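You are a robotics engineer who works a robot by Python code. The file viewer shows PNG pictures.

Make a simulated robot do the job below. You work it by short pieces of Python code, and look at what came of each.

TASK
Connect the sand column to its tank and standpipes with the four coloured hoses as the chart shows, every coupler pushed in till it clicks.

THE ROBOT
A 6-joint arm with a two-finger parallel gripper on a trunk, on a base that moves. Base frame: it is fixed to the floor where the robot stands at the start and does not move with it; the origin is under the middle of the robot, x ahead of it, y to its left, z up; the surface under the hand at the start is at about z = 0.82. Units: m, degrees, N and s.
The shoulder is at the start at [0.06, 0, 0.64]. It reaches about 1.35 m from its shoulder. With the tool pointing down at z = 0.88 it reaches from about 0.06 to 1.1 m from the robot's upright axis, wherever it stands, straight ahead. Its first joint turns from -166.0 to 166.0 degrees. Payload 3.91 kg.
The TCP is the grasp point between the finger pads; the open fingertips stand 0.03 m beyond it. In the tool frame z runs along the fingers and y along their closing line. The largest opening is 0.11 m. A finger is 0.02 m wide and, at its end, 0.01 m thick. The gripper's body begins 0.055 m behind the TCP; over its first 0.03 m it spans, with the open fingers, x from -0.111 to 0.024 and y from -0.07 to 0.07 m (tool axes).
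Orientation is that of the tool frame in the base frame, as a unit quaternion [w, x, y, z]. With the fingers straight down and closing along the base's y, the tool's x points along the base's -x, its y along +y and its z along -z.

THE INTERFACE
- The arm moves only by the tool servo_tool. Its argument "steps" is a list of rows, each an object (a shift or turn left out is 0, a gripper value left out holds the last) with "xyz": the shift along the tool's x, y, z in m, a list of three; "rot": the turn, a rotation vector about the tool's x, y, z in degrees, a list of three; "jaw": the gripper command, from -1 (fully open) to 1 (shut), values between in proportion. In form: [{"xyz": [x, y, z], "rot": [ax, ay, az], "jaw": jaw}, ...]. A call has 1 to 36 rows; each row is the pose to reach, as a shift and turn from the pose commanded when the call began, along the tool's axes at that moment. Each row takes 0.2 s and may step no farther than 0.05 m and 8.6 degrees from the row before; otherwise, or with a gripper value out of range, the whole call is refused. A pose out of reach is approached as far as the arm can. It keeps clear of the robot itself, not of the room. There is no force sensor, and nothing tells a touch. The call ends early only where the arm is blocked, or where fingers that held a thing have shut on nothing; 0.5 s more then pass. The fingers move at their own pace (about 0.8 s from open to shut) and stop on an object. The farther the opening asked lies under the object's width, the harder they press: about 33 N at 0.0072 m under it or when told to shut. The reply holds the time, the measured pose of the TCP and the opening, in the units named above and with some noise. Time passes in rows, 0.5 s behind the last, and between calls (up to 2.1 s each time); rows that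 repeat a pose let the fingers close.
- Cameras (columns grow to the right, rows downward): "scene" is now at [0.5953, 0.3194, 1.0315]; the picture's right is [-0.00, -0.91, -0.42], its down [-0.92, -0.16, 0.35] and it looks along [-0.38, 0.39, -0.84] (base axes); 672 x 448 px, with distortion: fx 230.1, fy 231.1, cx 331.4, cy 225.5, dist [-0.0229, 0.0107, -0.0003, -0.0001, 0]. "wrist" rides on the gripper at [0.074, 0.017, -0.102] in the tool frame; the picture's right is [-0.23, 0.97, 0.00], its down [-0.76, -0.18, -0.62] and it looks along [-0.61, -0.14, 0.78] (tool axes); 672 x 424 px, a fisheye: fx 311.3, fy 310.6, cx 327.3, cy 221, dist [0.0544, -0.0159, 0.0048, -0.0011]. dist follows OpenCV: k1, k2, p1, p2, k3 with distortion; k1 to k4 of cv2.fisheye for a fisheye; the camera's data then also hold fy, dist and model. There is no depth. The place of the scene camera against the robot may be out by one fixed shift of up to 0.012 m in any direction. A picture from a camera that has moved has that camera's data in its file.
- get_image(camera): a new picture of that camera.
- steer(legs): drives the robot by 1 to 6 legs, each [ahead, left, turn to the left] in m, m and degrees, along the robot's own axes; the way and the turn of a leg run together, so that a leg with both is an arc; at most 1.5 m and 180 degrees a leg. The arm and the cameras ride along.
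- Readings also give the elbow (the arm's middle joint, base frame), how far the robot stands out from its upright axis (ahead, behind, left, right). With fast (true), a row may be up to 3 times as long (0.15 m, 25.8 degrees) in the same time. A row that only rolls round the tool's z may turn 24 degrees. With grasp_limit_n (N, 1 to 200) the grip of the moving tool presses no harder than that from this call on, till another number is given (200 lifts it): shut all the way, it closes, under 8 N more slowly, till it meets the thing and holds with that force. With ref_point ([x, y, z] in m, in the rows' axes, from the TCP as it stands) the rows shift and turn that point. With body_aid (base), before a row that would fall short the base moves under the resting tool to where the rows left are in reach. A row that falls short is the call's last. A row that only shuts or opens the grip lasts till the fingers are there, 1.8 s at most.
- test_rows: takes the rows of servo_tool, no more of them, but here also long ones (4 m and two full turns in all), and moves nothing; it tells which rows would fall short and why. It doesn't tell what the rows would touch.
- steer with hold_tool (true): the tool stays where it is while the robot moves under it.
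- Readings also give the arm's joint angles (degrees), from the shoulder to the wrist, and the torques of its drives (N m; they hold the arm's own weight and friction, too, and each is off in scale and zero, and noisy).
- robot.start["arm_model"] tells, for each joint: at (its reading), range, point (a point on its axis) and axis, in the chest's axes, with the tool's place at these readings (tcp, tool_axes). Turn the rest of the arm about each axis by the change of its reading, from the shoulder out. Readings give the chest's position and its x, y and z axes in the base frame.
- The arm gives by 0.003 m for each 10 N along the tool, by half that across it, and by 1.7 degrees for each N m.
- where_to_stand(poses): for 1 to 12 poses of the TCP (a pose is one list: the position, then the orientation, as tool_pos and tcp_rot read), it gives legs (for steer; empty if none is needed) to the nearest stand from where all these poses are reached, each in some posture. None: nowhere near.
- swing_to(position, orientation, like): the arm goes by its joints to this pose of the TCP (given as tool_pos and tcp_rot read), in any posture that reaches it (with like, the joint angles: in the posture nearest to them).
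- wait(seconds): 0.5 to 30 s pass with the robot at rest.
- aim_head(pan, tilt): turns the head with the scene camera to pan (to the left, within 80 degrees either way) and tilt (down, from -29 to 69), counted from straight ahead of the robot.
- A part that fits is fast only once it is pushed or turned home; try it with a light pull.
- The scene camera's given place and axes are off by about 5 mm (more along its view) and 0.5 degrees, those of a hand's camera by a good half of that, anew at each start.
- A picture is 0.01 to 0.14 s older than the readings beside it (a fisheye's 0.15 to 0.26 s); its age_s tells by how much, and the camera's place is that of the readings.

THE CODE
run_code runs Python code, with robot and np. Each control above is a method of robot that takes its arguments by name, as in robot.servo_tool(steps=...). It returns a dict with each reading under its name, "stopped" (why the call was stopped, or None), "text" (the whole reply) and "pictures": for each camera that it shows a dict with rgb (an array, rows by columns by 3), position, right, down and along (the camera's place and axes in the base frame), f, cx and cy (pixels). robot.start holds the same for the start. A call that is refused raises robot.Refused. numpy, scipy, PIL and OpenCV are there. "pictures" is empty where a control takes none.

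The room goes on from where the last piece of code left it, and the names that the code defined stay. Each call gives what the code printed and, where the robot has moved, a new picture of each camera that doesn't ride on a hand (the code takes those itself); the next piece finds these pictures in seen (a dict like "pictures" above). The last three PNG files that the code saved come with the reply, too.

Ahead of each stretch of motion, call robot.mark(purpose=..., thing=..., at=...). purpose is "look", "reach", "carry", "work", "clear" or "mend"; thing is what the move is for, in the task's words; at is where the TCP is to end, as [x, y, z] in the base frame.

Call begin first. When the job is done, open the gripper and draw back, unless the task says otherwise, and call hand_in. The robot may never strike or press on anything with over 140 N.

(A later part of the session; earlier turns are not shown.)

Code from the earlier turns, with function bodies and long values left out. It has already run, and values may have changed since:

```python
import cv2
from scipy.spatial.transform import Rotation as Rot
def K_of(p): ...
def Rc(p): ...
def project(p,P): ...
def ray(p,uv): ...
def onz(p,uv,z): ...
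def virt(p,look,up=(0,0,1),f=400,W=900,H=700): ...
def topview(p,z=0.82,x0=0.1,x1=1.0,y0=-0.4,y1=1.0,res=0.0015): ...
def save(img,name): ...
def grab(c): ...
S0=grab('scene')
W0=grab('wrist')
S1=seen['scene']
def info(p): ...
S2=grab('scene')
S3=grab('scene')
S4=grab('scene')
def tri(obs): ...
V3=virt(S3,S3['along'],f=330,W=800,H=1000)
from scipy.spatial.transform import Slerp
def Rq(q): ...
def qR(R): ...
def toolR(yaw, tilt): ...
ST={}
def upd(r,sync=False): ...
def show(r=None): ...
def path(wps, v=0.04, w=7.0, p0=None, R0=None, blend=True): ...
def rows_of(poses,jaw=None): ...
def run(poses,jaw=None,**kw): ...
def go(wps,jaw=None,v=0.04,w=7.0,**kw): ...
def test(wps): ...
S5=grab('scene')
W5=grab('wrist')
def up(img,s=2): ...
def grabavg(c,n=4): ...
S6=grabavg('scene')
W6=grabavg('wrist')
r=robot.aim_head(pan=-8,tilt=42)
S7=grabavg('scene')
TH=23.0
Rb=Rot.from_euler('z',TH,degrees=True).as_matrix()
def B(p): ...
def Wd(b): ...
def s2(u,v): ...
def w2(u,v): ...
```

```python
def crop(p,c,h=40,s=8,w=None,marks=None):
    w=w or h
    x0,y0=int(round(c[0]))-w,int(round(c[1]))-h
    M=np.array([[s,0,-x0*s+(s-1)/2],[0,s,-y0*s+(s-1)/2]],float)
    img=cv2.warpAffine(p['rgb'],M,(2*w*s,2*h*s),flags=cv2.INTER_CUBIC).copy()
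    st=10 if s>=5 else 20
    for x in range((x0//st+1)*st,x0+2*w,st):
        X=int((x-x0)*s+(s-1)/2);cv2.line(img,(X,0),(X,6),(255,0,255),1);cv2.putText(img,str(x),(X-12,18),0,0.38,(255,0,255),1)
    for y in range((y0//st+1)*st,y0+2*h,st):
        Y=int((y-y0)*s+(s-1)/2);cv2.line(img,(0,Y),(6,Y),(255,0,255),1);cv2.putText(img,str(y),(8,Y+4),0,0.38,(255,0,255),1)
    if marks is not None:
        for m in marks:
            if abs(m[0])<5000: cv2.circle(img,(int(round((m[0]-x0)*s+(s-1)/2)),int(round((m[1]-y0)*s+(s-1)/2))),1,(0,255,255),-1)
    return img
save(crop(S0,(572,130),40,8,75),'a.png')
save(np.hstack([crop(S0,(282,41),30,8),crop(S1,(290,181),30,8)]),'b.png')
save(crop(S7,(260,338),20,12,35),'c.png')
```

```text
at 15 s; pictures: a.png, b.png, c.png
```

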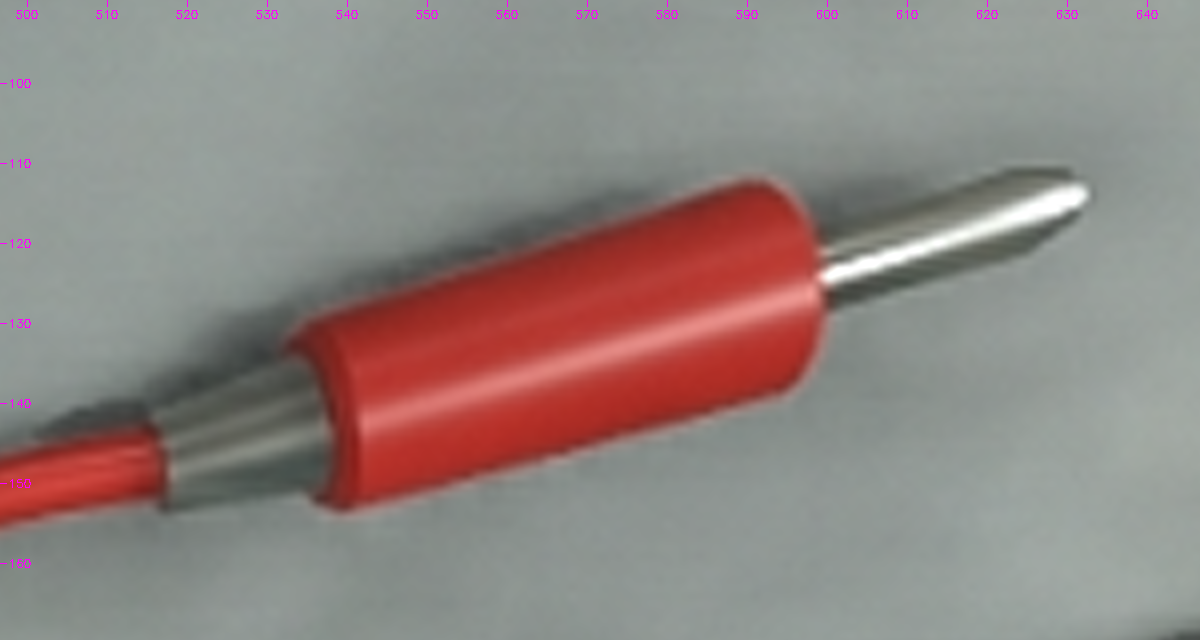

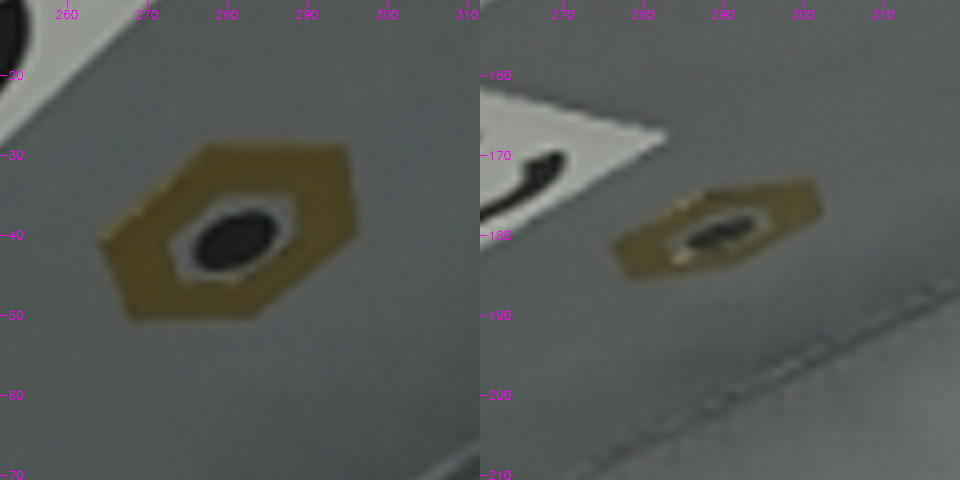

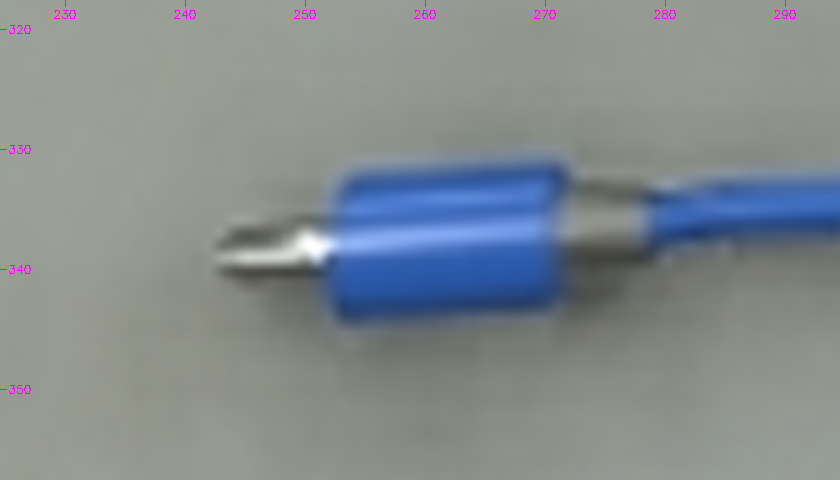

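```python
from scipy.optimize import least_squares
from scipy import ndimage as ndi
for p in [S0,S1,S2,S3,S4,S5]: p['cam']='scene'
for p in [W0,W5]: p['cam']='wrist'
PIC=dict(S0=S0,S1=S1,S2=S2,S3=S3,S4=S4,S5=S5,S6=S6,S7=S7,W0=W0,W5=W5,W6=W6)
def onu(p,uv,u):
    d=B(ray(p,uv));c=B(p['position']);t=(u-c[0])/d[:,0];return c+d*t[:,None]
def rect_u(p,cb,h=0.02,res=0.0002):
    g=np.arange(-h,h+res/2,res);V,Z=np.meshgrid(-g,-g)
    P=np.stack([np.full_like(V,cb[0]),cb[1]+V,cb[2]+Z],-1)
    uv=project(p,Wd(P.reshape(-1,3))).reshape(len(g),len(g),2).astype(np.float32)
    return cv2.remap(p['rgb'],uv[...,0],uv[...,1],cv2.INTER_CUBIC),P
def findport(p,uv,u=0.762):
    cb=onu(p,uv,u)[0]
    for it in range(4):
        img,P=rect_u(p,cb);f=img.astype(float)
        y=(f[...,0]+f[...,1])/2-f[...,2];rr=np.hypot(P[...,1]-cb[1],P[...,2]-cb[2])
        bg=np.median(y[(rr>0.015)&(rr<0.019)]);fg=np.percentile(y[rr<0.012],75)
        w=np.clip((y-bg)/(fg-bg+1e-6)*2-0.5,0,1)*(rr<0.016)
        w=np.maximum(w,(rr<0.006)*1.0)
        cb=(P*w[...,None]).sum((0,1))/w.sum()
    c1=cb.copy()
    for it in range(4):
        img,P=rect_u(p,cb);g=img.astype(float)@[0.3,0.59,0.11];rr=np.hypot(P[...,1]-cb[1],P[...,2]-cb[2])
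        lo=np.percentile(g[rr<0.004],10);hi=np.median(g[(rr>0.005)&(rr<0.008)])
        w=np.clip((hi-g)/(hi-lo+1e-6)*2-0.6,0,1)*(rr<0.0055)
        cb=(P*w[...,None]).sum((0,1))/w.sum()
    img,P=rect_u(p,cb);img=img.copy();cv2.drawMarker(img,(100,100),(255,0,255),0,9,1)
    return project(p,Wd(cb))[0],img,project(p,Wd(c1))[0]
guess={'S0':dict(A=(166,135),B=(211,97),C=(281,41)),'S1':dict(B=(224,215),C=(290,180)),'W0':dict(A=(620.5,144.5),B=(566.5,177)),
'S5':dict(A=(48,438),B=(124,410),C=(186,389)),
'S6':dict(INLET=s2(668,428),TOP=s2(667,505),MID=s2(667,566),BOT=s2(667,620),A=s2(923,628),B=s2(990,628),C=s2(1057,628),TANK=s2(424,617)),
'W6':dict(INLET=w2(667,586),TOP=w2(687,675),MID=w2(704,751),BOT=w2(722,824),A=w2(1009,737),B=w2(1068,709),C=w2(1121,682)),
'S7':dict(INLET=s2(598,58),TOP=s2(604,178),MID=s2(608,257),BOT=s2(612,319),A=s2(859,323),B=s2(920,322),C=s2(980,321),TANK=s2(353,324))}
OBS=[];tiles=[]
for k,d in guess.items():
    for n,uv in d.items():
        q,img,q1=findport(PIC[k],uv);OBS.append((k,n,q,0.4));print(k,n,q,q1-q)
        cv2.putText(img,k+n,(2,12),0,0.45,(255,0,255),1);tiles.append(cv2.resize(img,(150,150)))
def mosaic(t,n=8):
    t=list(t)
    while len(t)%n: t.append(np.zeros_like(t[0]))
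    return np.vstack([np.hstack(t[i:i+n]) for i in range(0,len(t),n)])
save(mosaic(tiles),'a.png')
```

```text
S0 A [165.1699 135.5819] [-0.1535 -0.3619]
S0 B [210.9034  97.9636] [-0.2533 -0.5096]
S0 C [280.9292  40.745 ] [-0.2476 -0.7751]
S1 B [224.8568 216.007 ] [-0.0748 -0.7811]
S1 C [289.5185 179.8545] [-0.0904 -0.5014]
W0 A [620.1132 143.9609] [0.1145 0.3822]
W0 B [566.4324 176.5571] [0.0258 0.3026]
S5 A [ 46.5574 438.2943] [ 0.2248 -0.5434]
S5 B [123.5259 410.3659] [ 0.0419 -0.2033]
S5 C [184.9097 389.5589] [ 0.0594 -0.3679]
S6 INLET [333.8083 213.6564] [ 0.1335 -0.3433]
S6 TOP [333.4973 252.2133] [-0.012  -0.3071]
S6 MID [333.2774 282.3354] [ 0.0771 -0.0406]
S6 BOT [333.1168 309.4669] [ 0.061  -0.2548]
S6 A [461.0905 313.5199] [-0.0651 -0.2177]
S6 B [494.5538 313.4945] [ 0.0141 -0.2912]
S6 C [528.0742 313.5096] [-0.2131 -0.1292]
S6 TANK [211.4486 308.3743] [ 0.0926 -0.1418]
W6 INLET [337.9975 129.7299] [-0.2004  0.3148]
W6 TOP [328.0937  85.6264] [-0.2201  0.4406]
W6 MID [319.185   47.7099] [-0.2417  0.2805]
W6 BOT [310.4065  11.2524] [-0.0678  0.2274]
W6 A [166.6753  54.8687] [0.1716 0.2575]
W6 B [136.8778  68.6636] [0.2931 0.2274]
W6 C [110.6249  82.1564] [0.2765 0.1378]
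S7 INLET [298.8489  29.0683] [ 0.064  -0.4549]
S7 TOP [301.9932  89.0931] [ 0.017  -0.3886]
S7 MID [303.9331 128.1984] [ 0.1343 -0.299 ]
S7 BOT [305.6396 159.1819] [-0.0859 -0.2527]
S7 A [429.1403 161.0116] [ 0.0095 -0.245 ]
S7 B [459.4447 160.5754] [ 0.0766 -0.2305]
S7 C [489.0245 160.1741] [-0.0945 -0.1383]
S7 TANK [176.0214 161.6798] [ 0.0779 -0.2224]
at 15 s; pictures: a.png
```

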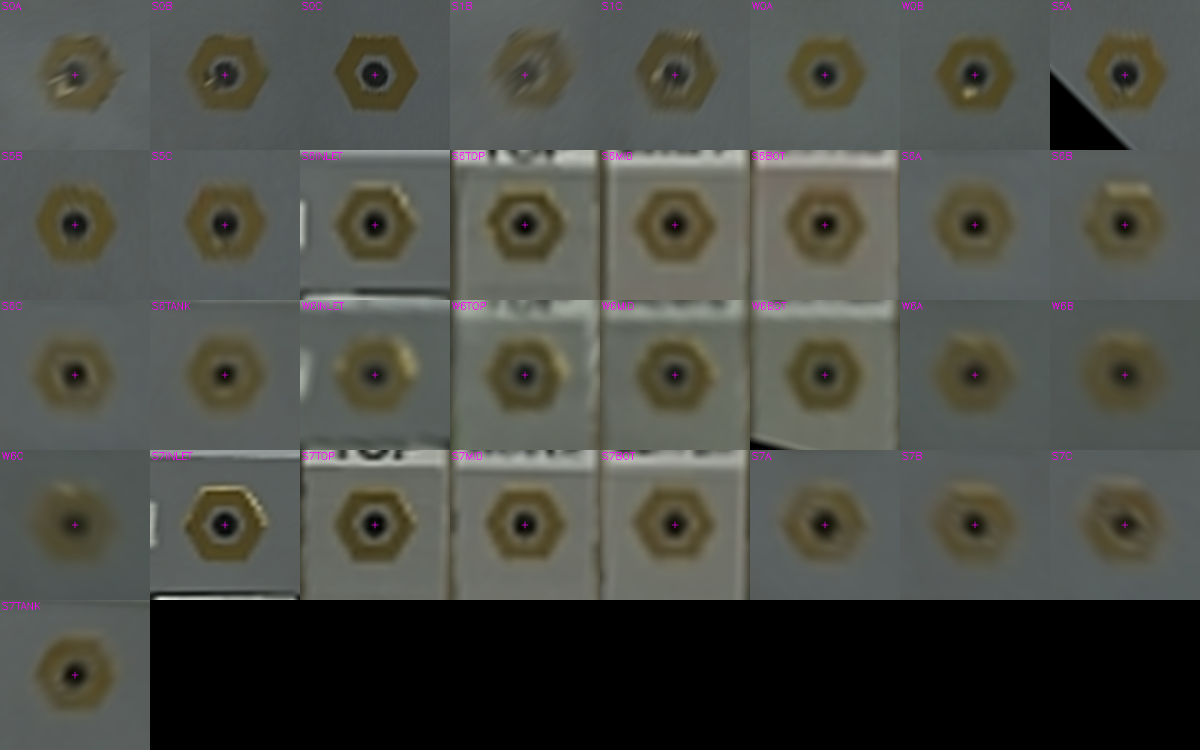

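```python
def cscore(img,col):
    f=img.astype(float);R,G,Bc=f[...,0],f[...,1],f[...,2]
    if col=='r': return (R-np.maximum(G,Bc))/(R+25)
    if col=='g': return (G-np.maximum(R,Bc))/(G+25)
    if col=='b': return (Bc-np.maximum(R,G))/(Bc+25)
    if col=='y': return (np.minimum(R,G)-Bc)/(np.minimum(R,G)+25)
SL,SR=0.030,0.0095
def cyl_pts(c,a,L=None,r=None,n=40):
    L=L or SL;r=r or SR
    a=a/np.linalg.norm(a);e1=np.cross(a,[0.01,0.02,1]);e1/=np.linalg.norm(e1);e2=np.cross(a,e1)
    t=np.linspace(0,2*np.pi,n,endpoint=False);ring=r*(np.cos(t)[:,None]*e1+np.sin(t)[:,None]*e2)
    return np.vstack([c+a*L/2+ring,c-a*L/2+ring])
def seg_sleeve(p,uv,col,rad,thr=None):
    s=6 if rad<20 else 3;h=int(rad*2.2+4);x0,y0=int(round(uv[0]))-h,int(round(uv[1]))-h
    M=np.array([[s,0,-x0*s],[0,s,-y0*s]],float)
    img=cv2.warpAffine(p['rgb'],M,(2*h*s,2*h*s),flags=cv2.INTER_CUBIC).copy()
    sc=cscore(img,col);yy,xx=np.mgrid[:2*h*s,:2*h*s];near=np.hypot(xx-h*s,yy-h*s)<rad*s*1.2
    hi=np.percentile(sc[near],85);lo=np.median(sc)
    m=(sc>(thr if thr else (hi*0.45+lo*0.55))).astype(np.uint8)
    k=max(3,int(rad*s*0.2))|1
    m=cv2.morphologyEx(m,cv2.MORPH_CLOSE,cv2.getStructuringElement(cv2.MORPH_ELLIPSE,(k,k)))
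    m=ndi.binary_fill_holes(m).astype(np.uint8)
    dt=cv2.distanceTransform(m,cv2.DIST_L2,5)*near;i=np.unravel_index(dt.argmax(),dt.shape)
    k=int(dt.max()*1.1)|1
    mo=cv2.morphologyEx(m,cv2.MORPH_OPEN,cv2.getStructuringElement(cv2.MORPH_ELLIPSE,(k,k)))
    lab,_=ndi.label(mo);mo=(lab==lab[i]).astype(np.uint8)
    k=int(dt.max()*0.45)|1
    m=m&cv2.dilate(mo,cv2.getStructuringElement(cv2.MORPH_ELLIPSE,(k,k)))
    cs,_=cv2.findContours(m,cv2.RETR_EXTERNAL,cv2.CHAIN_APPROX_NONE);c=max(cs,key=cv2.contourArea)
    hull=cv2.convexHull(c);mm=cv2.moments(hull);cen=np.array([mm['m10']/mm['m00'],mm['m01']/mm['m00']])/s+[x0,y0]
    cv2.drawContours(img,[c],-1,(255,0,255),1)
    pts=c[:,0]/s+[x0,y0]
    return cen,pts[::max(1,len(pts)//60)],img
sg={'S0':dict(rR=(567,132),bR=(590,408),rL=(137,260),gL=(177,292),yL=(220,334),bL=(188,350)),
'S1':dict(rR=(546,256),rL=(119,354),gL=(156,396)),
'S4':dict(gR=(42,110),yR=(253,237)),
'W0':dict(rR=(326,171),yR=(88,109)),
'S6':dict(rL=s2(599,757),gL=s2(699,859),rR=s2(1305,766)),
'W6':dict(rR=w2(1286,677)),
'S7':dict(rL=s2(554,437),gL=s2(645,497),yL=s2(734,594),bL=s2(524,676),rR=s2(1119,415),gR=s2(1212,436),bR=s2(1314,613))}
sg['S3']={n:project(S3,S3['position']+ray(V3,uv))[0] for n,uv in dict(bL=(343,545),yL=(329,596),gL=(406,579),rL=(465,561)).items()}
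tiles=[];CONT={}
for k,d in sg.items():
    for n,uv in d.items():
        p=PIC[k];c=onz(p,uv,0.84)[0];q=project(p,cyl_pts(c,Rb[:,1]));rad=np.linalg.norm(q-q.mean(0),axis=1).max()
        cen,pts,img=seg_sleeve(p,uv,n[0],rad);CONT[k,n]=pts
        mm=cv2.moments(cv2.convexHull(q.astype(np.float32)));off=np.array([mm['m10'],mm['m01']])/mm['m00']-project(p,c)[0]
        OBS.append((k,n,cen-off,0.6))
        img=cv2.resize(img,(150,150),interpolation=cv2.INTER_AREA);cv2.putText(img,k+n,(2,12),0,0.45,(255,0,255),1);tiles.append(img)
save(mosaic(tiles),'a.png')
sift=cv2.SIFT_create(contrastThreshold=0.02)
def match(p,q,look=None,f=420,tol=0.025):
    look=p['along']+q['along'] if look is None else look
    upv=(0,0,1) if abs(look[2])/np.linalg.norm(look)<0.9 else (1,0,0)
    a=virt(p,look,upv,f,1300,1100);b=virt(q,look,upv,f,1300,1100);out=[]
    ks=[]
    for v in (a,b):
        g=cv2.cvtColor(v['rgb'],cv2.COLOR_RGB2GRAY);mk=cv2.erode((g>0).astype(np.uint8),np.ones((15,15),np.uint8))
        ks.append(sift.detectAndCompute(g,mk))
    if ks[0][1] is None or ks[1][1] is None or len(ks[1][0])<2: return []
    for m,n in cv2.BFMatcher().knnMatch(ks[0][1],ks[1][1],2):
        if m.distance<0.7*n.distance and ks[0][0][m.queryIdx].size<14:
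            d1=ray(a,np.array(ks[0][0][m.queryIdx].pt)-0.25)[0];d2=ray(b,np.array(ks[1][0][m.trainIdx].pt)-0.25)[0]
            nn=np.cross(q['position']-p['position'],d1);nn/=np.linalg.norm(nn)
            if abs(nn@d2)<tol:
                u1=project(p,p['position']+d1)[0];u2=project(q,q['position']+d2)[0]
                X,_=tri([(p,u1),(q,u2)])
                if 0.05<(X-p['position'])@d1<6 and not any(np.linalg.norm(u1-o[0])<2 for o in out): out.append((u1,u2))
    return out
MAT={}
for a,b in [('S0','S1'),('S0','W0'),('S1','W0'),('S5','W5'),('S6','W6'),('S7','W6'),('S6','S7'),('S5','S6'),('S5','S7'),('W5','W6'),('S4','W0'),('S0','S3'),('S5','W6'),('W5','S6')]:
    MAT[a,b]=match(PIC[a],PIC[b]);print(a,b,len(MAT[a,b]))
```

```text
S0 S1 55
S0 W0 1
S1 W0 1
S5 W5 99
S6 W6 102
S7 W6 57
S6 S7 252
S5 S6 37
S5 S7 37
W5 W6 28
S4 W0 3
S0 S3 22
S5 W6 25
W5 S6 32
at 15 s; pictures: a.png
```

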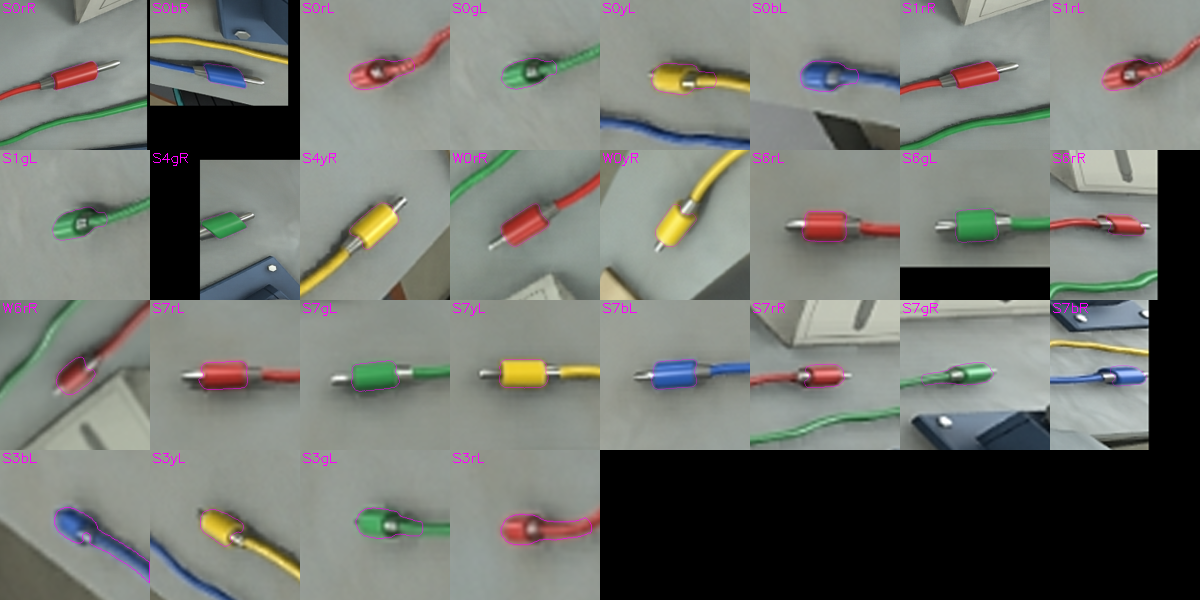

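```python
bad={('S0','rL'),('S0','gL'),('S0','yL'),('S1','rL'),('S3','bL'),('S3','gL'),('S3','rL'),('S7','gR')}
OBS=[o for o in OBS if (o[0],o[1]) not in bad]
OBS.append(('S7','gR',np.array(s2(1212,436)),1.0))
for k,p in PIC.items(): p['stand']=1 if k[1:] in('6','7') else 0;p['grp']=0 if int(k[1:])<5 else min(int(k[1:]),6)
CAL=np.zeros(18)
SIG=np.array([.009]*3+[.004,.004,.008]+[.005]*3+[.0025,.0025,.005]+[.006]*3+[.002,.002,.003])
def corr(p,x=None,e=None):
    x=CAL if x is None else x
    q=dict(p);R=Rc(p);o=0 if p['cam']=='scene' else 6
    pos=p['position']+R@x[o+3:o+6];R=R@Rot.from_rotvec(x[o:o+3]).as_matrix()
    if p['cam']=='scene': pos=pos+(Rb@x[12:15] if p.get('stand',1) else x[12:15])
    if p.get('stand',1)==0:
        Z=Rot.from_rotvec([0,0,x[17]]).as_matrix();pos=Z@pos+[x[15],x[16],0];R=Z@R
    if e is not None: pos=pos+e[3:];R=Rot.from_rotvec(e[:3]).as_matrix()@R
    q['position']=pos;q['right'],q['down'],q['along']=R.T
    return q
def BA(extra=None,verbose=True):
    global CAL,PT,ERR
    names=sorted({o[1] for o in OBS if sum(1 for b in OBS if b[1]==o[1])>1})
    X0=np.array([tri([(corr(PIC[k]),uv) for k,m,uv,s in OBS if m==n])[0] for n in names])
    keys=list(PIC);ix={n:i for i,n in enumerate(names)}
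    ob={k:[(ix[m],uv,s) for kk,m,uv,s in OBS if kk==k and m in ix] for k in keys}
    ob={k:(np.array([o[0] for o in v]),np.array([o[1] for o in v]),np.array([o[2] for o in v])) for k,v in ob.items() if v}
    ep={ab:(ray(PIC[ab[0]],[m[0] for m in ms])@Rc(PIC[ab[0]]),ray(PIC[ab[1]],[m[1] for m in ms])@Rc(PIC[ab[1]])) for ab,ms in MAT.items() if len(ms)>3}
    def rob(r): return np.sign(r)*np.sqrt(4*np.log1p(r*r/4))
    def f(z,rep=False):
        x=z[:18];E=z[18:18+6*len(keys)].reshape(-1,6);X=z[18+6*len(keys):].reshape(-1,3)
        C={k:corr(PIC[k],x,E[i]) for i,k in enumerate(keys)};res=[x/SIG,(E/np.array([.0008]*3+[.0003]*3)).ravel()]
        for k,(i,uv,s) in ob.items():
            r=project(C[k],X[i])-uv;res.append(rob((r/s[:,None]).ravel()))
            if rep: print(k,{names[j]:np.round(e,1).tolist() for j,e in zip(i,r)})
        for (a,b),(d1,d2) in ep.items():
            Ra=np.stack([C[a][k] for k in('right','down','along')]);Rb_=np.stack([C[b][k] for k in('right','down','along')])
            n=np.cross(C[b]['position']-C[a]['position'],d1@Ra);n/=np.linalg.norm(n,axis=1)[:,None]
            r=(n*(d2@Rb_)).sum(1);res.append(rob(r/0.002))
            if rep: print(a,b,'epi mrad',round(np.median(abs(r))*1e3,2),end='; ')
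        if extra: res.append(extra(x,C,dict(zip(names,X)),rep))
        return np.concatenate(res)
    z0=np.r_[CAL,np.zeros(6*len(keys)),X0.ravel()]
    s=least_squares(f,z0,x_scale=0.001,max_nfev=30)
    if verbose: f(s.x,True)
    sd=np.sqrt(np.diag(np.linalg.inv(s.jac.T@s.jac)))
    CAL=s.x[:18];X=s.x[18+6*len(keys):].reshape(-1,3);PT=dict(zip(names,X));ERR=dict(zip(keys,s.x[18:18+6*len(keys)].reshape(-1,6)))
    print('\nCAL',CAL*1e3);print('sd',sd[:18]*1e3)
    for n,x,d in zip(names,X,sd[18+6*len(keys):].reshape(-1,3)): print(n,B(x),d*1e3)
BA()
```

```text
S0 {'A': [0.3, -0.1], 'B': [-0.1, 0.1], 'C': [-0.1, 0.1], 'rR': [0.1, -0.1], 'bR': [0.1, 0.3], 'bL': [-1.0, -0.5]}
S1 {'B': [0.0, -0.2], 'C': [-0.1, -0.1], 'rR': [-0.2, 0.5], 'gL': [-0.7, -0.4]}
S3 {'yL': [0.1, 0.2]}
S4 {'gR': [0.0, 0.0], 'yR': [-0.2, -0.0]}
S5 {'A': [-0.3, -0.1], 'B': [-0.2, 0.1], 'C': [0.4, -0.1]}
S6 {'INLET': [0.1, -0.1], 'TOP': [0.2, -0.0], 'MID': [0.2, -0.0], 'BOT': [0.2, -0.0], 'A': [0.2, -0.1], 'B': [0.1, -0.1], 'C': [0.1, 0.1], 'TANK': [0.0, -0.0], 'rL': [-0.1, 0.0], 'gL': [0.1, 0.3], 'rR': [-0.3, -0.5]}
S7 {'INLET': [0.1, 0.1], 'TOP': [0.0, 0.0], 'MID': [0.1, 0.1], 'BOT': [0.1, 0.0], 'A': [0.1, 0.0], 'B': [0.1, 0.1], 'C': [0.0, 0.2], 'TANK': [-0.0, 0.0], 'rL': [0.1, -0.0], 'gL': [0.2, 0.2], 'yL': [-0.1, -0.1], 'bL': [0.3, 0.4], 'rR': [-0.1, 0.0], 'bR': [-0.8, 0.2], 'gR': [-0.4, -0.5]}
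W0 {'A': [-0.0, 0.1], 'B': [-0.2, -0.0], 'rR': [-1.1, 0.1], 'yR': [-0.2, 0.0]}
W6 {'INLET': [0.2, 0.0], 'TOP': [0.2, -0.0], 'MID': [0.3, -0.0], 'BOT': [0.2, -0.0], 'A': [0.2, 0.0], 'B': [0.1, 0.0], 'C': [-0.2, -0.2], 'rR': [-0.0, -0.4]}
S0 S1 epi mrad 0.79; S5 W5 epi mrad 1.1; S6 W6 epi mrad 0.68; S7 W6 epi mrad 0.78; S6 S7 epi mrad 0.46; S5 S6 epi mrad 0.51; S5 S7 epi mrad 0.6; W5 W6 epi mrad 1.05; S0 S3 epi mrad 1.52; S5 W6 epi mrad 1.21; W5 S6 epi mrad 0.71; 
CAL [-3.4833  6.3882 -2.0931 -2.0459  0.1344 -0.9328  7.5529  4.7027  5.1092  0.1435  3.0274 -4.0942  7.7589  0.9977 -5.0742 -0.1427 -0.0118  0.7935]
sd [1.2631 1.0604 0.813  0.9251 0.5781 0.4426 1.5056 1.2885 0.9379 2.1148 0.9109 0.7591 0.6985 2.332  0.7958 1.3264 1.0892 1.0658]
A [0.7703 0.287  0.8807] [1.8734 2.2762 0.9857]
B [0.7694 0.212  0.8804] [1.8993 2.2618 1.0145]
BOT [0.7763 0.5718 0.8892] [3.0643 2.6157 1.9546]
C [0.7687 0.1364 0.8797] [1.9614 2.2649 1.0811]
INLET [0.7754 0.5717 1.1103] [3.3729 2.6616 1.1448]
MID [0.7757 0.5718 0.9599] [3.0729 2.6112 1.6242]
TANK [0.7785 0.8422 0.8907] [6.4264 9.3682 7.0424]
TOP [0.7758 0.5718 1.03  ] [3.1525 2.6212 1.3616]
bL [0.4351 0.6458 0.8306] [1.3614 2.406  1.7442]
bR [0.426  0.0097 0.8304] [1.6251 2.4479 1.2583]
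gL [0.5814 0.5502 0.8292] [1.4932 2.3195 1.2631]
gR [ 0.6162 -0.0853  0.8305] [1.86   2.3774 2.4441]
rL [0.6613 0.6365 0.8305] [ 8.0374  5.9137 11.9256]
rR [0.6529 0.0006 0.8303] [1.8278 2.3668 1.3078]
yL [0.4834 0.4863 0.8307] [1.58   2.3323 1.7253]
yR [ 0.4368 -0.1478  0.8323] [1.7822 2.8947 2.3097]
at 15 s; pictures: none, as the robot has not moved
```

```python
def padview(p,y,res=0.0002):
    q=corr(p);xs=np.arange(-0.025,0.025,res);zs=np.arange(-0.03,0.045,res);X,Z=np.meshgrid(xs,zs)
    P=np.stack([X,np.full_like(X,y),Z],-1).reshape(-1,3)@p['tR'].T+p['tp']
    uv=project(q,P).reshape(len(zs),len(xs),2).astype(np.float32);img=cv2.remap(p['rgb'],uv[...,0],uv[...,1],cv2.INTER_CUBIC).copy()
    for x in(-.01,0,.01):
        for z in np.arange(-.02,.041,.01): cv2.drawMarker(img,(int(round((x+.025)/res)),int(round((z+.03)/res))),(255,0,255) if abs(z)>1e-6 else (255,255,0),0,7,1)
    return img
save(np.hstack([padview(S7,.055),padview(S7,-.055),padview(W6,.055),padview(W6,-.055)]),'a.png')
def topb(p,z=0.83,u0=0.35,u1=0.85,v0=-0.25,v1=0.95,res=0.001,st=0.05):
    us=np.arange(u1,u0,-res);vs=np.arange(v1,v0,-res);Vv,U=np.meshgrid(vs,us)
    uv=project(corr(p),Wd(np.stack([U,Vv,np.full_like(U,z)],-1).reshape(-1,3))).reshape(len(us),len(vs),2).astype(np.float32)
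    img=cv2.remap(p['rgb'],uv[...,0],uv[...,1],cv2.INTER_CUBIC).copy()
    for u in np.arange(np.ceil(u0/st)*st,u1,st):
        r=int(round((u1-u)/res));cv2.putText(img,f'{u:.2f}',(2,r+4),0,0.35,(255,0,255),1)
        for v in np.arange(np.ceil(v0/st)*st,v1,st): cv2.drawMarker(img,(int(round((v1-v)/res)),r),(255,0,255),0,4,1)
    for v in np.arange(np.ceil(v0/st)*st,v1,st): cv2.putText(img,f'{v:.2f}',(int((v1-v)/res)-12,12),0,0.35,(255,0,255),1)
    return img
save(np.vstack([topb(S7),topb(W0)]),'b.png')
t=[]
for n,p in [('gL',S7),('yL',S7),('bL',S7),('rL',S7),('rR',S0),('gR',S4),('yR',S4),('bR',S0)]:
    c=B(PT[n]);t.append(topb(p,0.8303,c[0]-.03,c[0]+.03,c[1]-.045,c[1]+.045,0.0003,0.02)[:198,:298])
save(mosaic(t,4),'c.png')
```

```text
at 15 s; pictures: a.png, b.png, c.png
```

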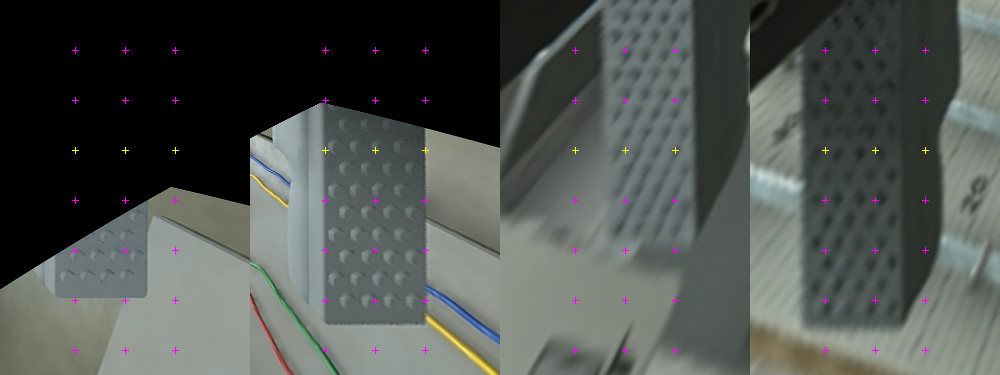

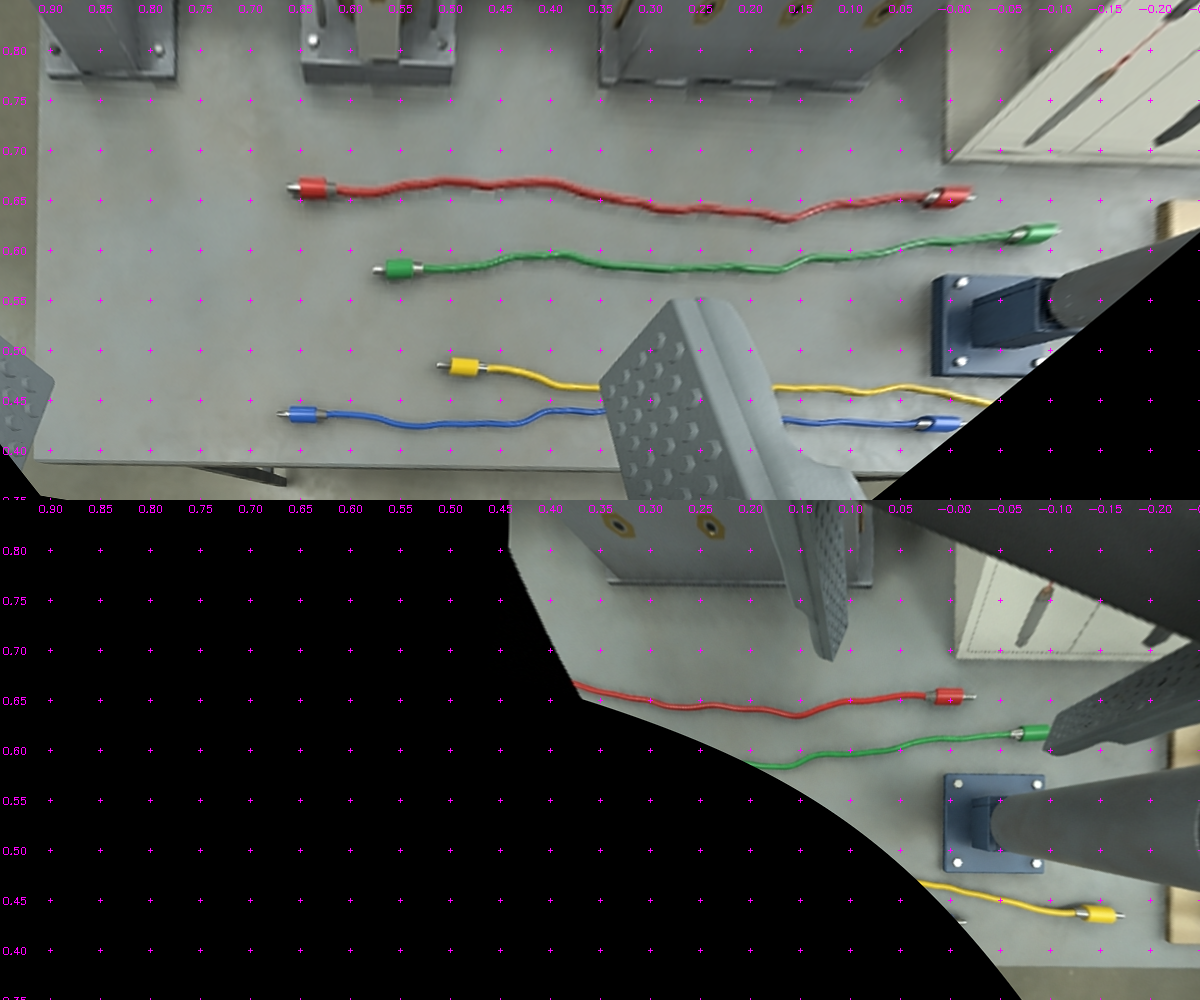

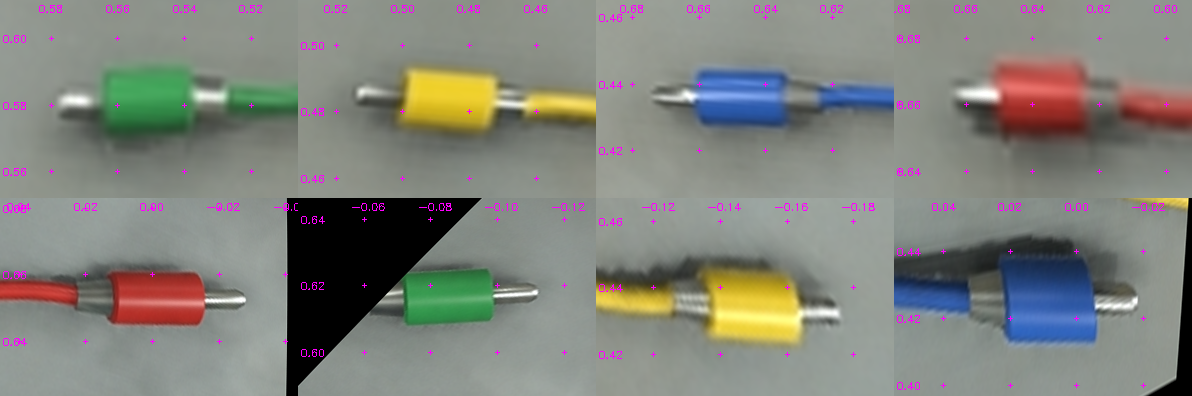

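```python
def padpix(p,y,px):
    P=np.array([-0.025+px[0]*0.0002,y,-0.03+px[1]*0.0002]);return project(corr(p),p['tR']@P+p['tp'])[0]
PADS=[]
for k,sy,a,b in [('S7',1,(55,297),(147,297)),('S7',-1,(74,324),(176,324)),('W6',1,(107,245),(195,245)),('W6',-1,(54,327),(154,327))]:
    PADS.append((k,-1,sy,0.11,padpix(PIC[k],sy*.055,a)));PADS.append((k,1,sy,0.11,padpix(PIC[k],sy*.055,b)))
for k in ['S0','S1','S2','S3','S4','W0']: PIC[k]['tR']=Rq([-0.001,0,1,-0.0007]);PIC[k]['tp']=np.array([0.5275,0.2743,0.9987])
for k in ['S5','W5']: PIC[k]['tR']=Rq([0.574,0.001,0.819,0.001]);PIC[k]['tp']=np.array([0.3888,0.1989,1.1293])
NC=24
CAL=np.r_[CAL[:18],np.zeros(6)]
SIG=np.array([.009]*3+[.004,.004,.008]+[.005]*3+[.0025,.0025,.005]+[.006]*3+[.002,.002,.003]+[.006]*3+[.0005,.0007,.001])
def corr(p,x=None,e=None):
    x=CAL if x is None else x
    q=dict(p);R=Rc(p);o=0 if p['cam']=='scene' else 6
    pos=p['position']+R@x[o+3:o+6];R=R@Rot.from_rotvec(x[o:o+3]).as_matrix()
    if p['cam']=='scene': pos=pos+(Rb@x[12:15] if (p.get('stand',1) and ROBOTSHIFT) else x[12:15])+p['tR']@x[18:21]
    tp,tR=p['tp'],p['tR']
    if p.get('stand',1)==0:
        Z=Rot.from_rotvec([0,0,x[17]]).as_matrix();pos=Z@pos+[x[15],x[16],0];R=Z@R;tp=Z@tp+[x[15],x[16],0];tR=Z@tR
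    if e is not None: pos=pos+e[3:];R=Rot.from_rotvec(e[:3]).as_matrix()@R
    q['position']=pos;q['right'],q['down'],q['along']=R.T;q['tp']=tp;q['tR']=tR
    return q
def rob(r): return np.sign(r)*np.sqrt(4*np.log1p(r*r/4))
def BA(verbose=True,showpts=True):
    global CAL,PT,ERR
    names=sorted({o[1] for o in OBS if sum(1 for b in OBS if b[1]==o[1])>1})
    X0=np.array([tri([(corr(PIC[k]),uv) for k,m,uv,s in OBS if m==n])[0] for n in names])
    keys=list(PIC);ix={n:i for i,n in enumerate(names)}
    ob={k:[(ix[m],uv,s) for kk,m,uv,s in OBS if kk==k and m in ix] for k in keys}
    ob={k:(np.array([o[0] for o in v]),np.array([o[1] for o in v]),np.array([o[2] for o in v])) for k,v in ob.items() if v}
    ep={ab:(ray(PIC[ab[0]],[m[0] for m in ms])@Rc(PIC[ab[0]]),ray(PIC[ab[1]],[m[1] for m in ms])@Rc(PIC[ab[1]])) for ab,ms in MAT.items() if len(ms)>3}
    def f(z,rep=False):
        x=z[:NC];E=z[NC:NC+6*len(keys)].reshape(-1,6);X=z[NC+6*len(keys):].reshape(-1,3)
        C={k:corr(PIC[k],x,E[i]) for i,k in enumerate(keys)};res=[x/SIG,(E/np.array([.0008]*3+[.0003]*3)).ravel()]
        for k,(i,uv,s) in ob.items():
            r=project(C[k],X[i])-uv;res.append(rob((r/s[:,None]).ravel()))
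            if rep: print(k,{names[j]:np.round(e,1).tolist() for j,e in zip(i,r)})
        for (a,b),(d1,d2) in ep.items():
            Ra=np.stack([C[a][k] for k in('right','down','along')]);Rb_=np.stack([C[b][k] for k in('right','down','along')])
            n=np.cross(C[b]['position']-C[a]['position'],d1@Ra);n/=np.linalg.norm(n,axis=1)[:,None]
            r=(n*(d2@Rb_)).sum(1);res.append(rob(r/0.002))
            if rep: print(a,b,round(np.median(abs(r))*1e3,2),end='; ')
        for k,sx,sy,op,uv in PADS:
            q=C[k];r=project(q,q['tp']+q['tR']@np.array([sx*(0.0097+x[21]),sy*(op/2+x[22]),0.03+x[23]]))[0]-uv;res.append(rob(r/1.0))
            if rep: print('pad',k,r.round(1),end='; ')
        return np.concatenate(res)
    z0=np.r_[CAL,np.array([ERR.get(k,np.zeros(6)) for k in keys]).ravel(),X0.ravel()]
    s=least_squares(f,z0,x_scale=0.001,max_nfev=20,ftol=1e-5)
    if verbose: f(s.x,True)
    sd=np.sqrt(np.diag(np.linalg.inv(s.jac.T@s.jac)))
    CAL=s.x[:NC];X=s.x[NC+6*len(keys):].reshape(-1,3);PT=dict(zip(names,X));ERR=dict(zip(keys,s.x[NC:NC+6*len(keys)].reshape(-1,6)))
    print('\ncost',s.cost,'\nCAL',(CAL*1e3).round(1));print('sd',(sd[:NC]*1e3).round(1))
    if showpts:
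        for n,x,d in zip(names,X,sd[NC+6*len(keys):].reshape(-1,3)): print(n,B(x),(d*1e3).round(1))
import time;t=time.time()
ROBOTSHIFT=True;BA(False,False)
ROBOTSHIFT=False;BA();print(time.time()-t)
```

```text
cost 499.11981608499565 
CAL [-0.7  7.8 -0.5 -1.  -0.7 -1.   4.4  3.6  5.7 -3.   1.9 -5.3  7.5 -0.4 -5.7 -1.2  0.3  1.2  2.8 -0.  -1.5 -0.   0.3  0.7]
sd [1.5 1.  0.8 1.  0.7 0.8 1.6 1.2 0.9 0.4 0.4 0.7 0.6 4.3 0.7 1.2 1.4 1.1 1.2 4.3 1.1 0.2 0.4 0.6]
S0 {'A': [0.2, -0.0], 'B': [-0.0, 0.1], 'C': [-0.0, 0.1], 'rR': [0.3, -0.1], 'bR': [0.1, 0.2], 'bL': [-0.9, -0.4]}
S1 {'B': [0.1, -0.2], 'C': [-0.1, -0.1], 'rR': [-0.1, 0.3], 'gL': [-0.7, -0.4]}
S3 {'yL': [0.2, 0.4]}
S4 {'gR': [0.0, 0.0], 'yR': [-0.1, -0.0]}
S5 {'A': [-0.3, -0.1], 'B': [-0.2, -0.1], 'C': [0.2, -0.2]}
S6 {'INLET': [0.1, -0.1], 'TOP': [0.1, -0.0], 'MID': [0.1, -0.0], 'BOT': [0.2, 0.0], 'A': [0.1, -0.1], 'B': [0.1, -0.1], 'C': [0.0, -0.0], 'TANK': [-0.0, 0.0], 'rL': [-0.1, 0.0], 'gL': [0.1, 0.3], 'rR': [-0.2, -0.5]}
S7 {'INLET': [0.1, 0.1], 'TOP': [0.0, 0.0], 'MID': [0.1, 0.0], 'BOT': [0.1, 0.0], 'A': [0.1, 0.1], 'B': [0.1, 0.1], 'C': [-0.0, 0.1], 'TANK': [0.0, -0.0], 'rL': [0.1, -0.0], 'gL': [0.2, 0.2], 'yL': [-0.2, -0.3], 'bL': [0.2, 0.4], 'rR': [-0.1, 0.0], 'bR': [-0.3, 0.1], 'gR': [-0.5, -0.7]}
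W0 {'A': [-0.1, 0.2], 'B': [-0.0, -0.1], 'rR': [-0.1, -0.5], 'yR': [-0.1, 0.0]}
W6 {'INLET': [0.2, 0.0], 'TOP': [0.2, -0.0], 'MID': [0.2, -0.0], 'BOT': [0.2, -0.0], 'A': [0.2, 0.0], 'B': [0.2, 0.1], 'C': [-0.1, -0.1], 'rR': [0.0, -0.2]}
S0 S1 0.73; S5 W5 0.9; S6 W6 0.57; S7 W6 0.75; S6 S7 0.43; S5 S6 0.58; S5 S7 0.52; W5 W6 0.97; S0 S3 1.64; S5 W6 1.1; W5 S6 0.68; pad S7 [-0.3 -0.5]; pad S7 [-0.4 -0.2]; pad S7 [-0.6  0.6]; pad S7 [-0.4  0.7]; pad W6 [-4.8  0.6]; pad W6 [-5.   0.8]; pad W6 [-1.7 -0.5]; pad W6 [-1.7 -0.1]; 
cost 479.193840793677 
CAL [-0.6  8.  -0.3 -0.6 -0.4 -1.6  3.6  3.5  5.9 -1.5  1.  -5.3  7.3  5.1 -6.  -0.8 -0.8  0.5  2.9 -2.3 -1.1 -0.   0.3  1.7]
sd [1.5 1.1 0.8 0.9 0.7 0.8 1.6 1.2 1.  0.5 0.5 0.7 0.7 2.  0.8 1.2 1.4 1.1 1.2 2.1 1.1 0.2 0.4 0.7]
A [0.767  0.2854 0.8811] [1.7 0.9 1. ]
B [0.7659 0.2107 0.881 ] [1.8 0.9 1. ]
BOT [0.7736 0.5686 0.8898] [2.9 1.3 1.9]
C [0.7651 0.1357 0.8804] [1.9 1.1 1.1]
INLET [0.772  0.5684 1.1097] [3.3 1.4 0.9]
MID [0.7728 0.5686 0.9601] [2.9 1.3 1.6]
TANK [0.7774 0.8382 0.8906] [6.5 9.2 7. ]
TOP [0.7727 0.5685 1.0298] [3.  1.3 1.2]
bL [0.4348 0.6431 0.8295] [1.  1.1 1.8]
bR [0.4239 0.0105 0.8309] [1.4 1.8 1.3]
gL [0.5803 0.5474 0.8288] [1.2 0.9 1.3]
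gR [ 0.6136 -0.0847  0.8309] [1.7 2.2 2.6]
rL [0.66   0.6333 0.8304] [ 8.1  5.5 11.9]
rR [0.6497 0.0007 0.8307] [1.7 1.6 1.4]
yL [0.4824 0.4843 0.8307] [1.3 1.  1.8]
yR [ 0.4339 -0.1475  0.8335] [1.5 3.1 2.3]
5.098611116409302
at 15 s; pictures: none, as the robot has not moved
```

```python
AL=50.0
def TR(yaw,tilt=None): return toolR(TH+yaw,AL if tilt is None else tilt)
fdir=np.array([-np.cos(np.radians(AL)),0,np.sin(np.radians(AL))]);udir=np.array([-np.sin(np.radians(AL)),0,-np.cos(np.radians(AL))])
FYU=np.stack([fdir,[0,1,0],udir],1)
G0=0.021*fdir-0.0213*udir     # sleeve centre in the tool frame
def pose(cb,yaw,g=None,tilt=None):
    R=TR(yaw,tilt);return (Wd(cb)-R@(G0 if g is None else g),R)
def jaw(op): return 1-op/0.055
AM=robot.start['arm_model']
def fk(q):
    R=np.eye(3);t=np.zeros(3);pts=[]
    for i in range(7):
        p=np.array(AM['point'][i]);a=np.array(AM['axis'][i]);pts.append(R@p+t)
        Ri=Rot.from_rotvec(a*np.radians(q[i]-AM['at'][i])).as_matrix();t=t+R@(p-Ri@p);R=R@Ri
    C=np.array(ST['r']['chest axes']).T;c=np.array(ST['r']['chest position'])
    return C@(R@np.array(AM['tcp'])+t)+c,C@R@np.array(AM['tool_axes']).T,np.array(pts)@C.T+c
def ikpath(poses,q=None,every=1):
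    q=np.array(ST['r']['joint angles'] if q is None else q,float);idx=[0,1,3,4,5,6]
    for n,(p,R) in enumerate(poses):
        def f(z):
            qq=q.copy();qq[idx]=z;a,b,_=fk(qq);return np.r_[(a-p)*5,Rot.from_matrix(R.T@b).as_rotvec()]
        q[idx]=least_squares(f,q[idx]).x
        if n%every==0 or n==len(poses)-1: pts=fk(q)[2];print(n,q[idx].round(0),'tcp',B(p).round(3),'wrist',B(pts[5]).round(2),'elbow',B(pts[3]).round(2))
    return q
NP=[8]
def snap():
    n=NP[0];NP[0]+=1
    a=grabavg('scene');b=grabavg('wrist');a['name']=f'S{n}';b['name']=f'W{n}';a['op']=b['op']=ST['r']['opening'];ALLP[a['name']]=a;ALLP[b['name']]=b
    print('snap',n);return a,b
ALLP=dict(PIC)
def both(a,b,name='a.png'): save(np.hstack([a['rgb'],np.pad(b['rgb'][::-1,::-1],((0,24),(0,0),(0,0)))]),name)
pre=pose([0.5805,0.548,0.83+0.035],91.5)
ikpath(path([pre]),every=4)
robot.mark(purpose='reach',thing='green hose, left coupler',at=pre[0].tolist())
r=robot.aim_head(pan=0,tilt=29);upd(r);print(r['stopped'],r['head pan, tilt'])
r=go([pre],jaw(0.044));show()
S,W=snap();both(S,W)
```

```text
0 [-52. -36. 126. -64.  52.  73.] tcp [0.349 0.577 1.122] wrist [0.16 0.57 1.19] elbow [-0.18  0.13  1.15]
4 [-22. -33. 130.  13.  20. -19.] tcp [0.418 0.562 1.052] wrist [0.25 0.48 1.14] elbow [-0.25  0.27  1.16]
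8 [ -5. -20. 128.  62.  46. -88.] tcp [0.486 0.547 0.982] wrist [0.38 0.41 1.09] elbow [-0.15  0.36  1.21]
12 [   0.   -4.  120.   57.   68. -108.] tcp [0.555 0.533 0.912] wrist [0.53 0.37 1.04] elbow [0.02 0.38 1.24]
14 [   1.    2.  116.   53.   74. -113.] tcp [0.581 0.527 0.886] wrist [0.59 0.37 1.02] elbow [0.08 0.38 1.23]
None [0.0, 29.0]
{'time': 20.4, 'stopped': None, 'tool_pos': [0.3304, 0.714, 0.8856], 'tcp_rot': [-0.227, 0.762, -0.49, -0.357], 'opening': 0.0437, 'joint angles': [0.8, 1.8, 0.0, 115.6, 52.5, 74.6, -113.0], 'joint torques': [0.54, -25.76, 1.47, -19.51, 1.13, 0.59, -0.24], 'stands out': [0.697, 0.305, 0.305, 0.305], 'head pan, tilt': [0.0, 29.0], 'robot x, y, heading': [-0.1924, 0.3326, 23.0]}
snap 8
at 20 s; pictures: scene, a.png
```

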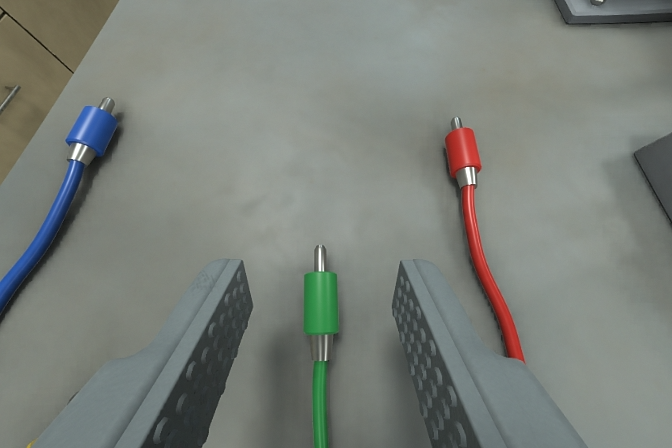

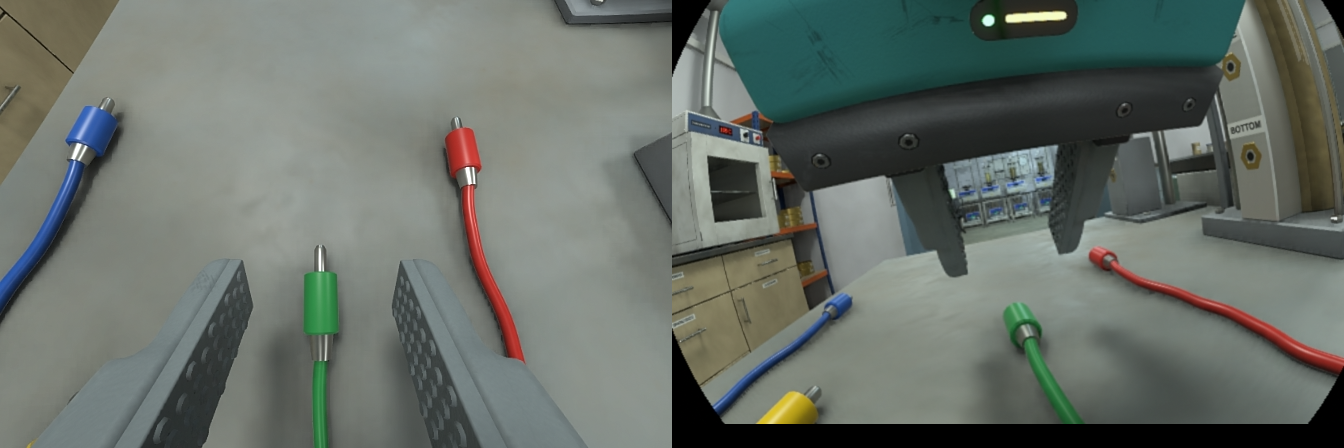

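```python
SL,SR=0.026,0.00775
def padc(p,op):
    q=corr(p);return project(q,[q['tp']+q['tR']@np.array([sx*(0.0097+CAL[21]),sy*(op/2+CAL[22]),0.03+CAL[23]]) for sy in(1,-1) for sx in(-1,1)])
a=padc(S,0.0437);b=padc(W,0.0437);print(a,b)
save(np.hstack([crop(S,a[:2].mean(0),35,8,25,marks=a),crop(S,a[2:].mean(0),35,8,25,marks=a),crop(S,(320,300),70,4,40,marks=project(corr(S),cyl_pts(PT['gL'],Rb[:,1])))]),'a.png')
Wb=dict(W);Wb['rgb']=(255*(W['rgb']/255.)**0.6).astype(np.uint8)
save(np.hstack([crop(Wb,b[:2].mean(0),30,10,25,marks=b),crop(Wb,b[2:].mean(0),30,10,25,marks=b),crop(W,(321,100),37,8,25,marks=project(corr(W),cyl_pts(PT['gL'],Rb[:,1])))[np.r_[0:592,0:8]]]),'b.png')
```

```text
[[221.6495 256.7358]
 [234.9031 303.169 ]
 [370.9365 256.6947]
 [365.8603 303.0371]] [[371.377  179.8104]
 [365.1881 146.6529]
 [289.6413 196.3587]
 [278.3275 165.491 ]]
at 20 s; pictures: a.png, b.png
```

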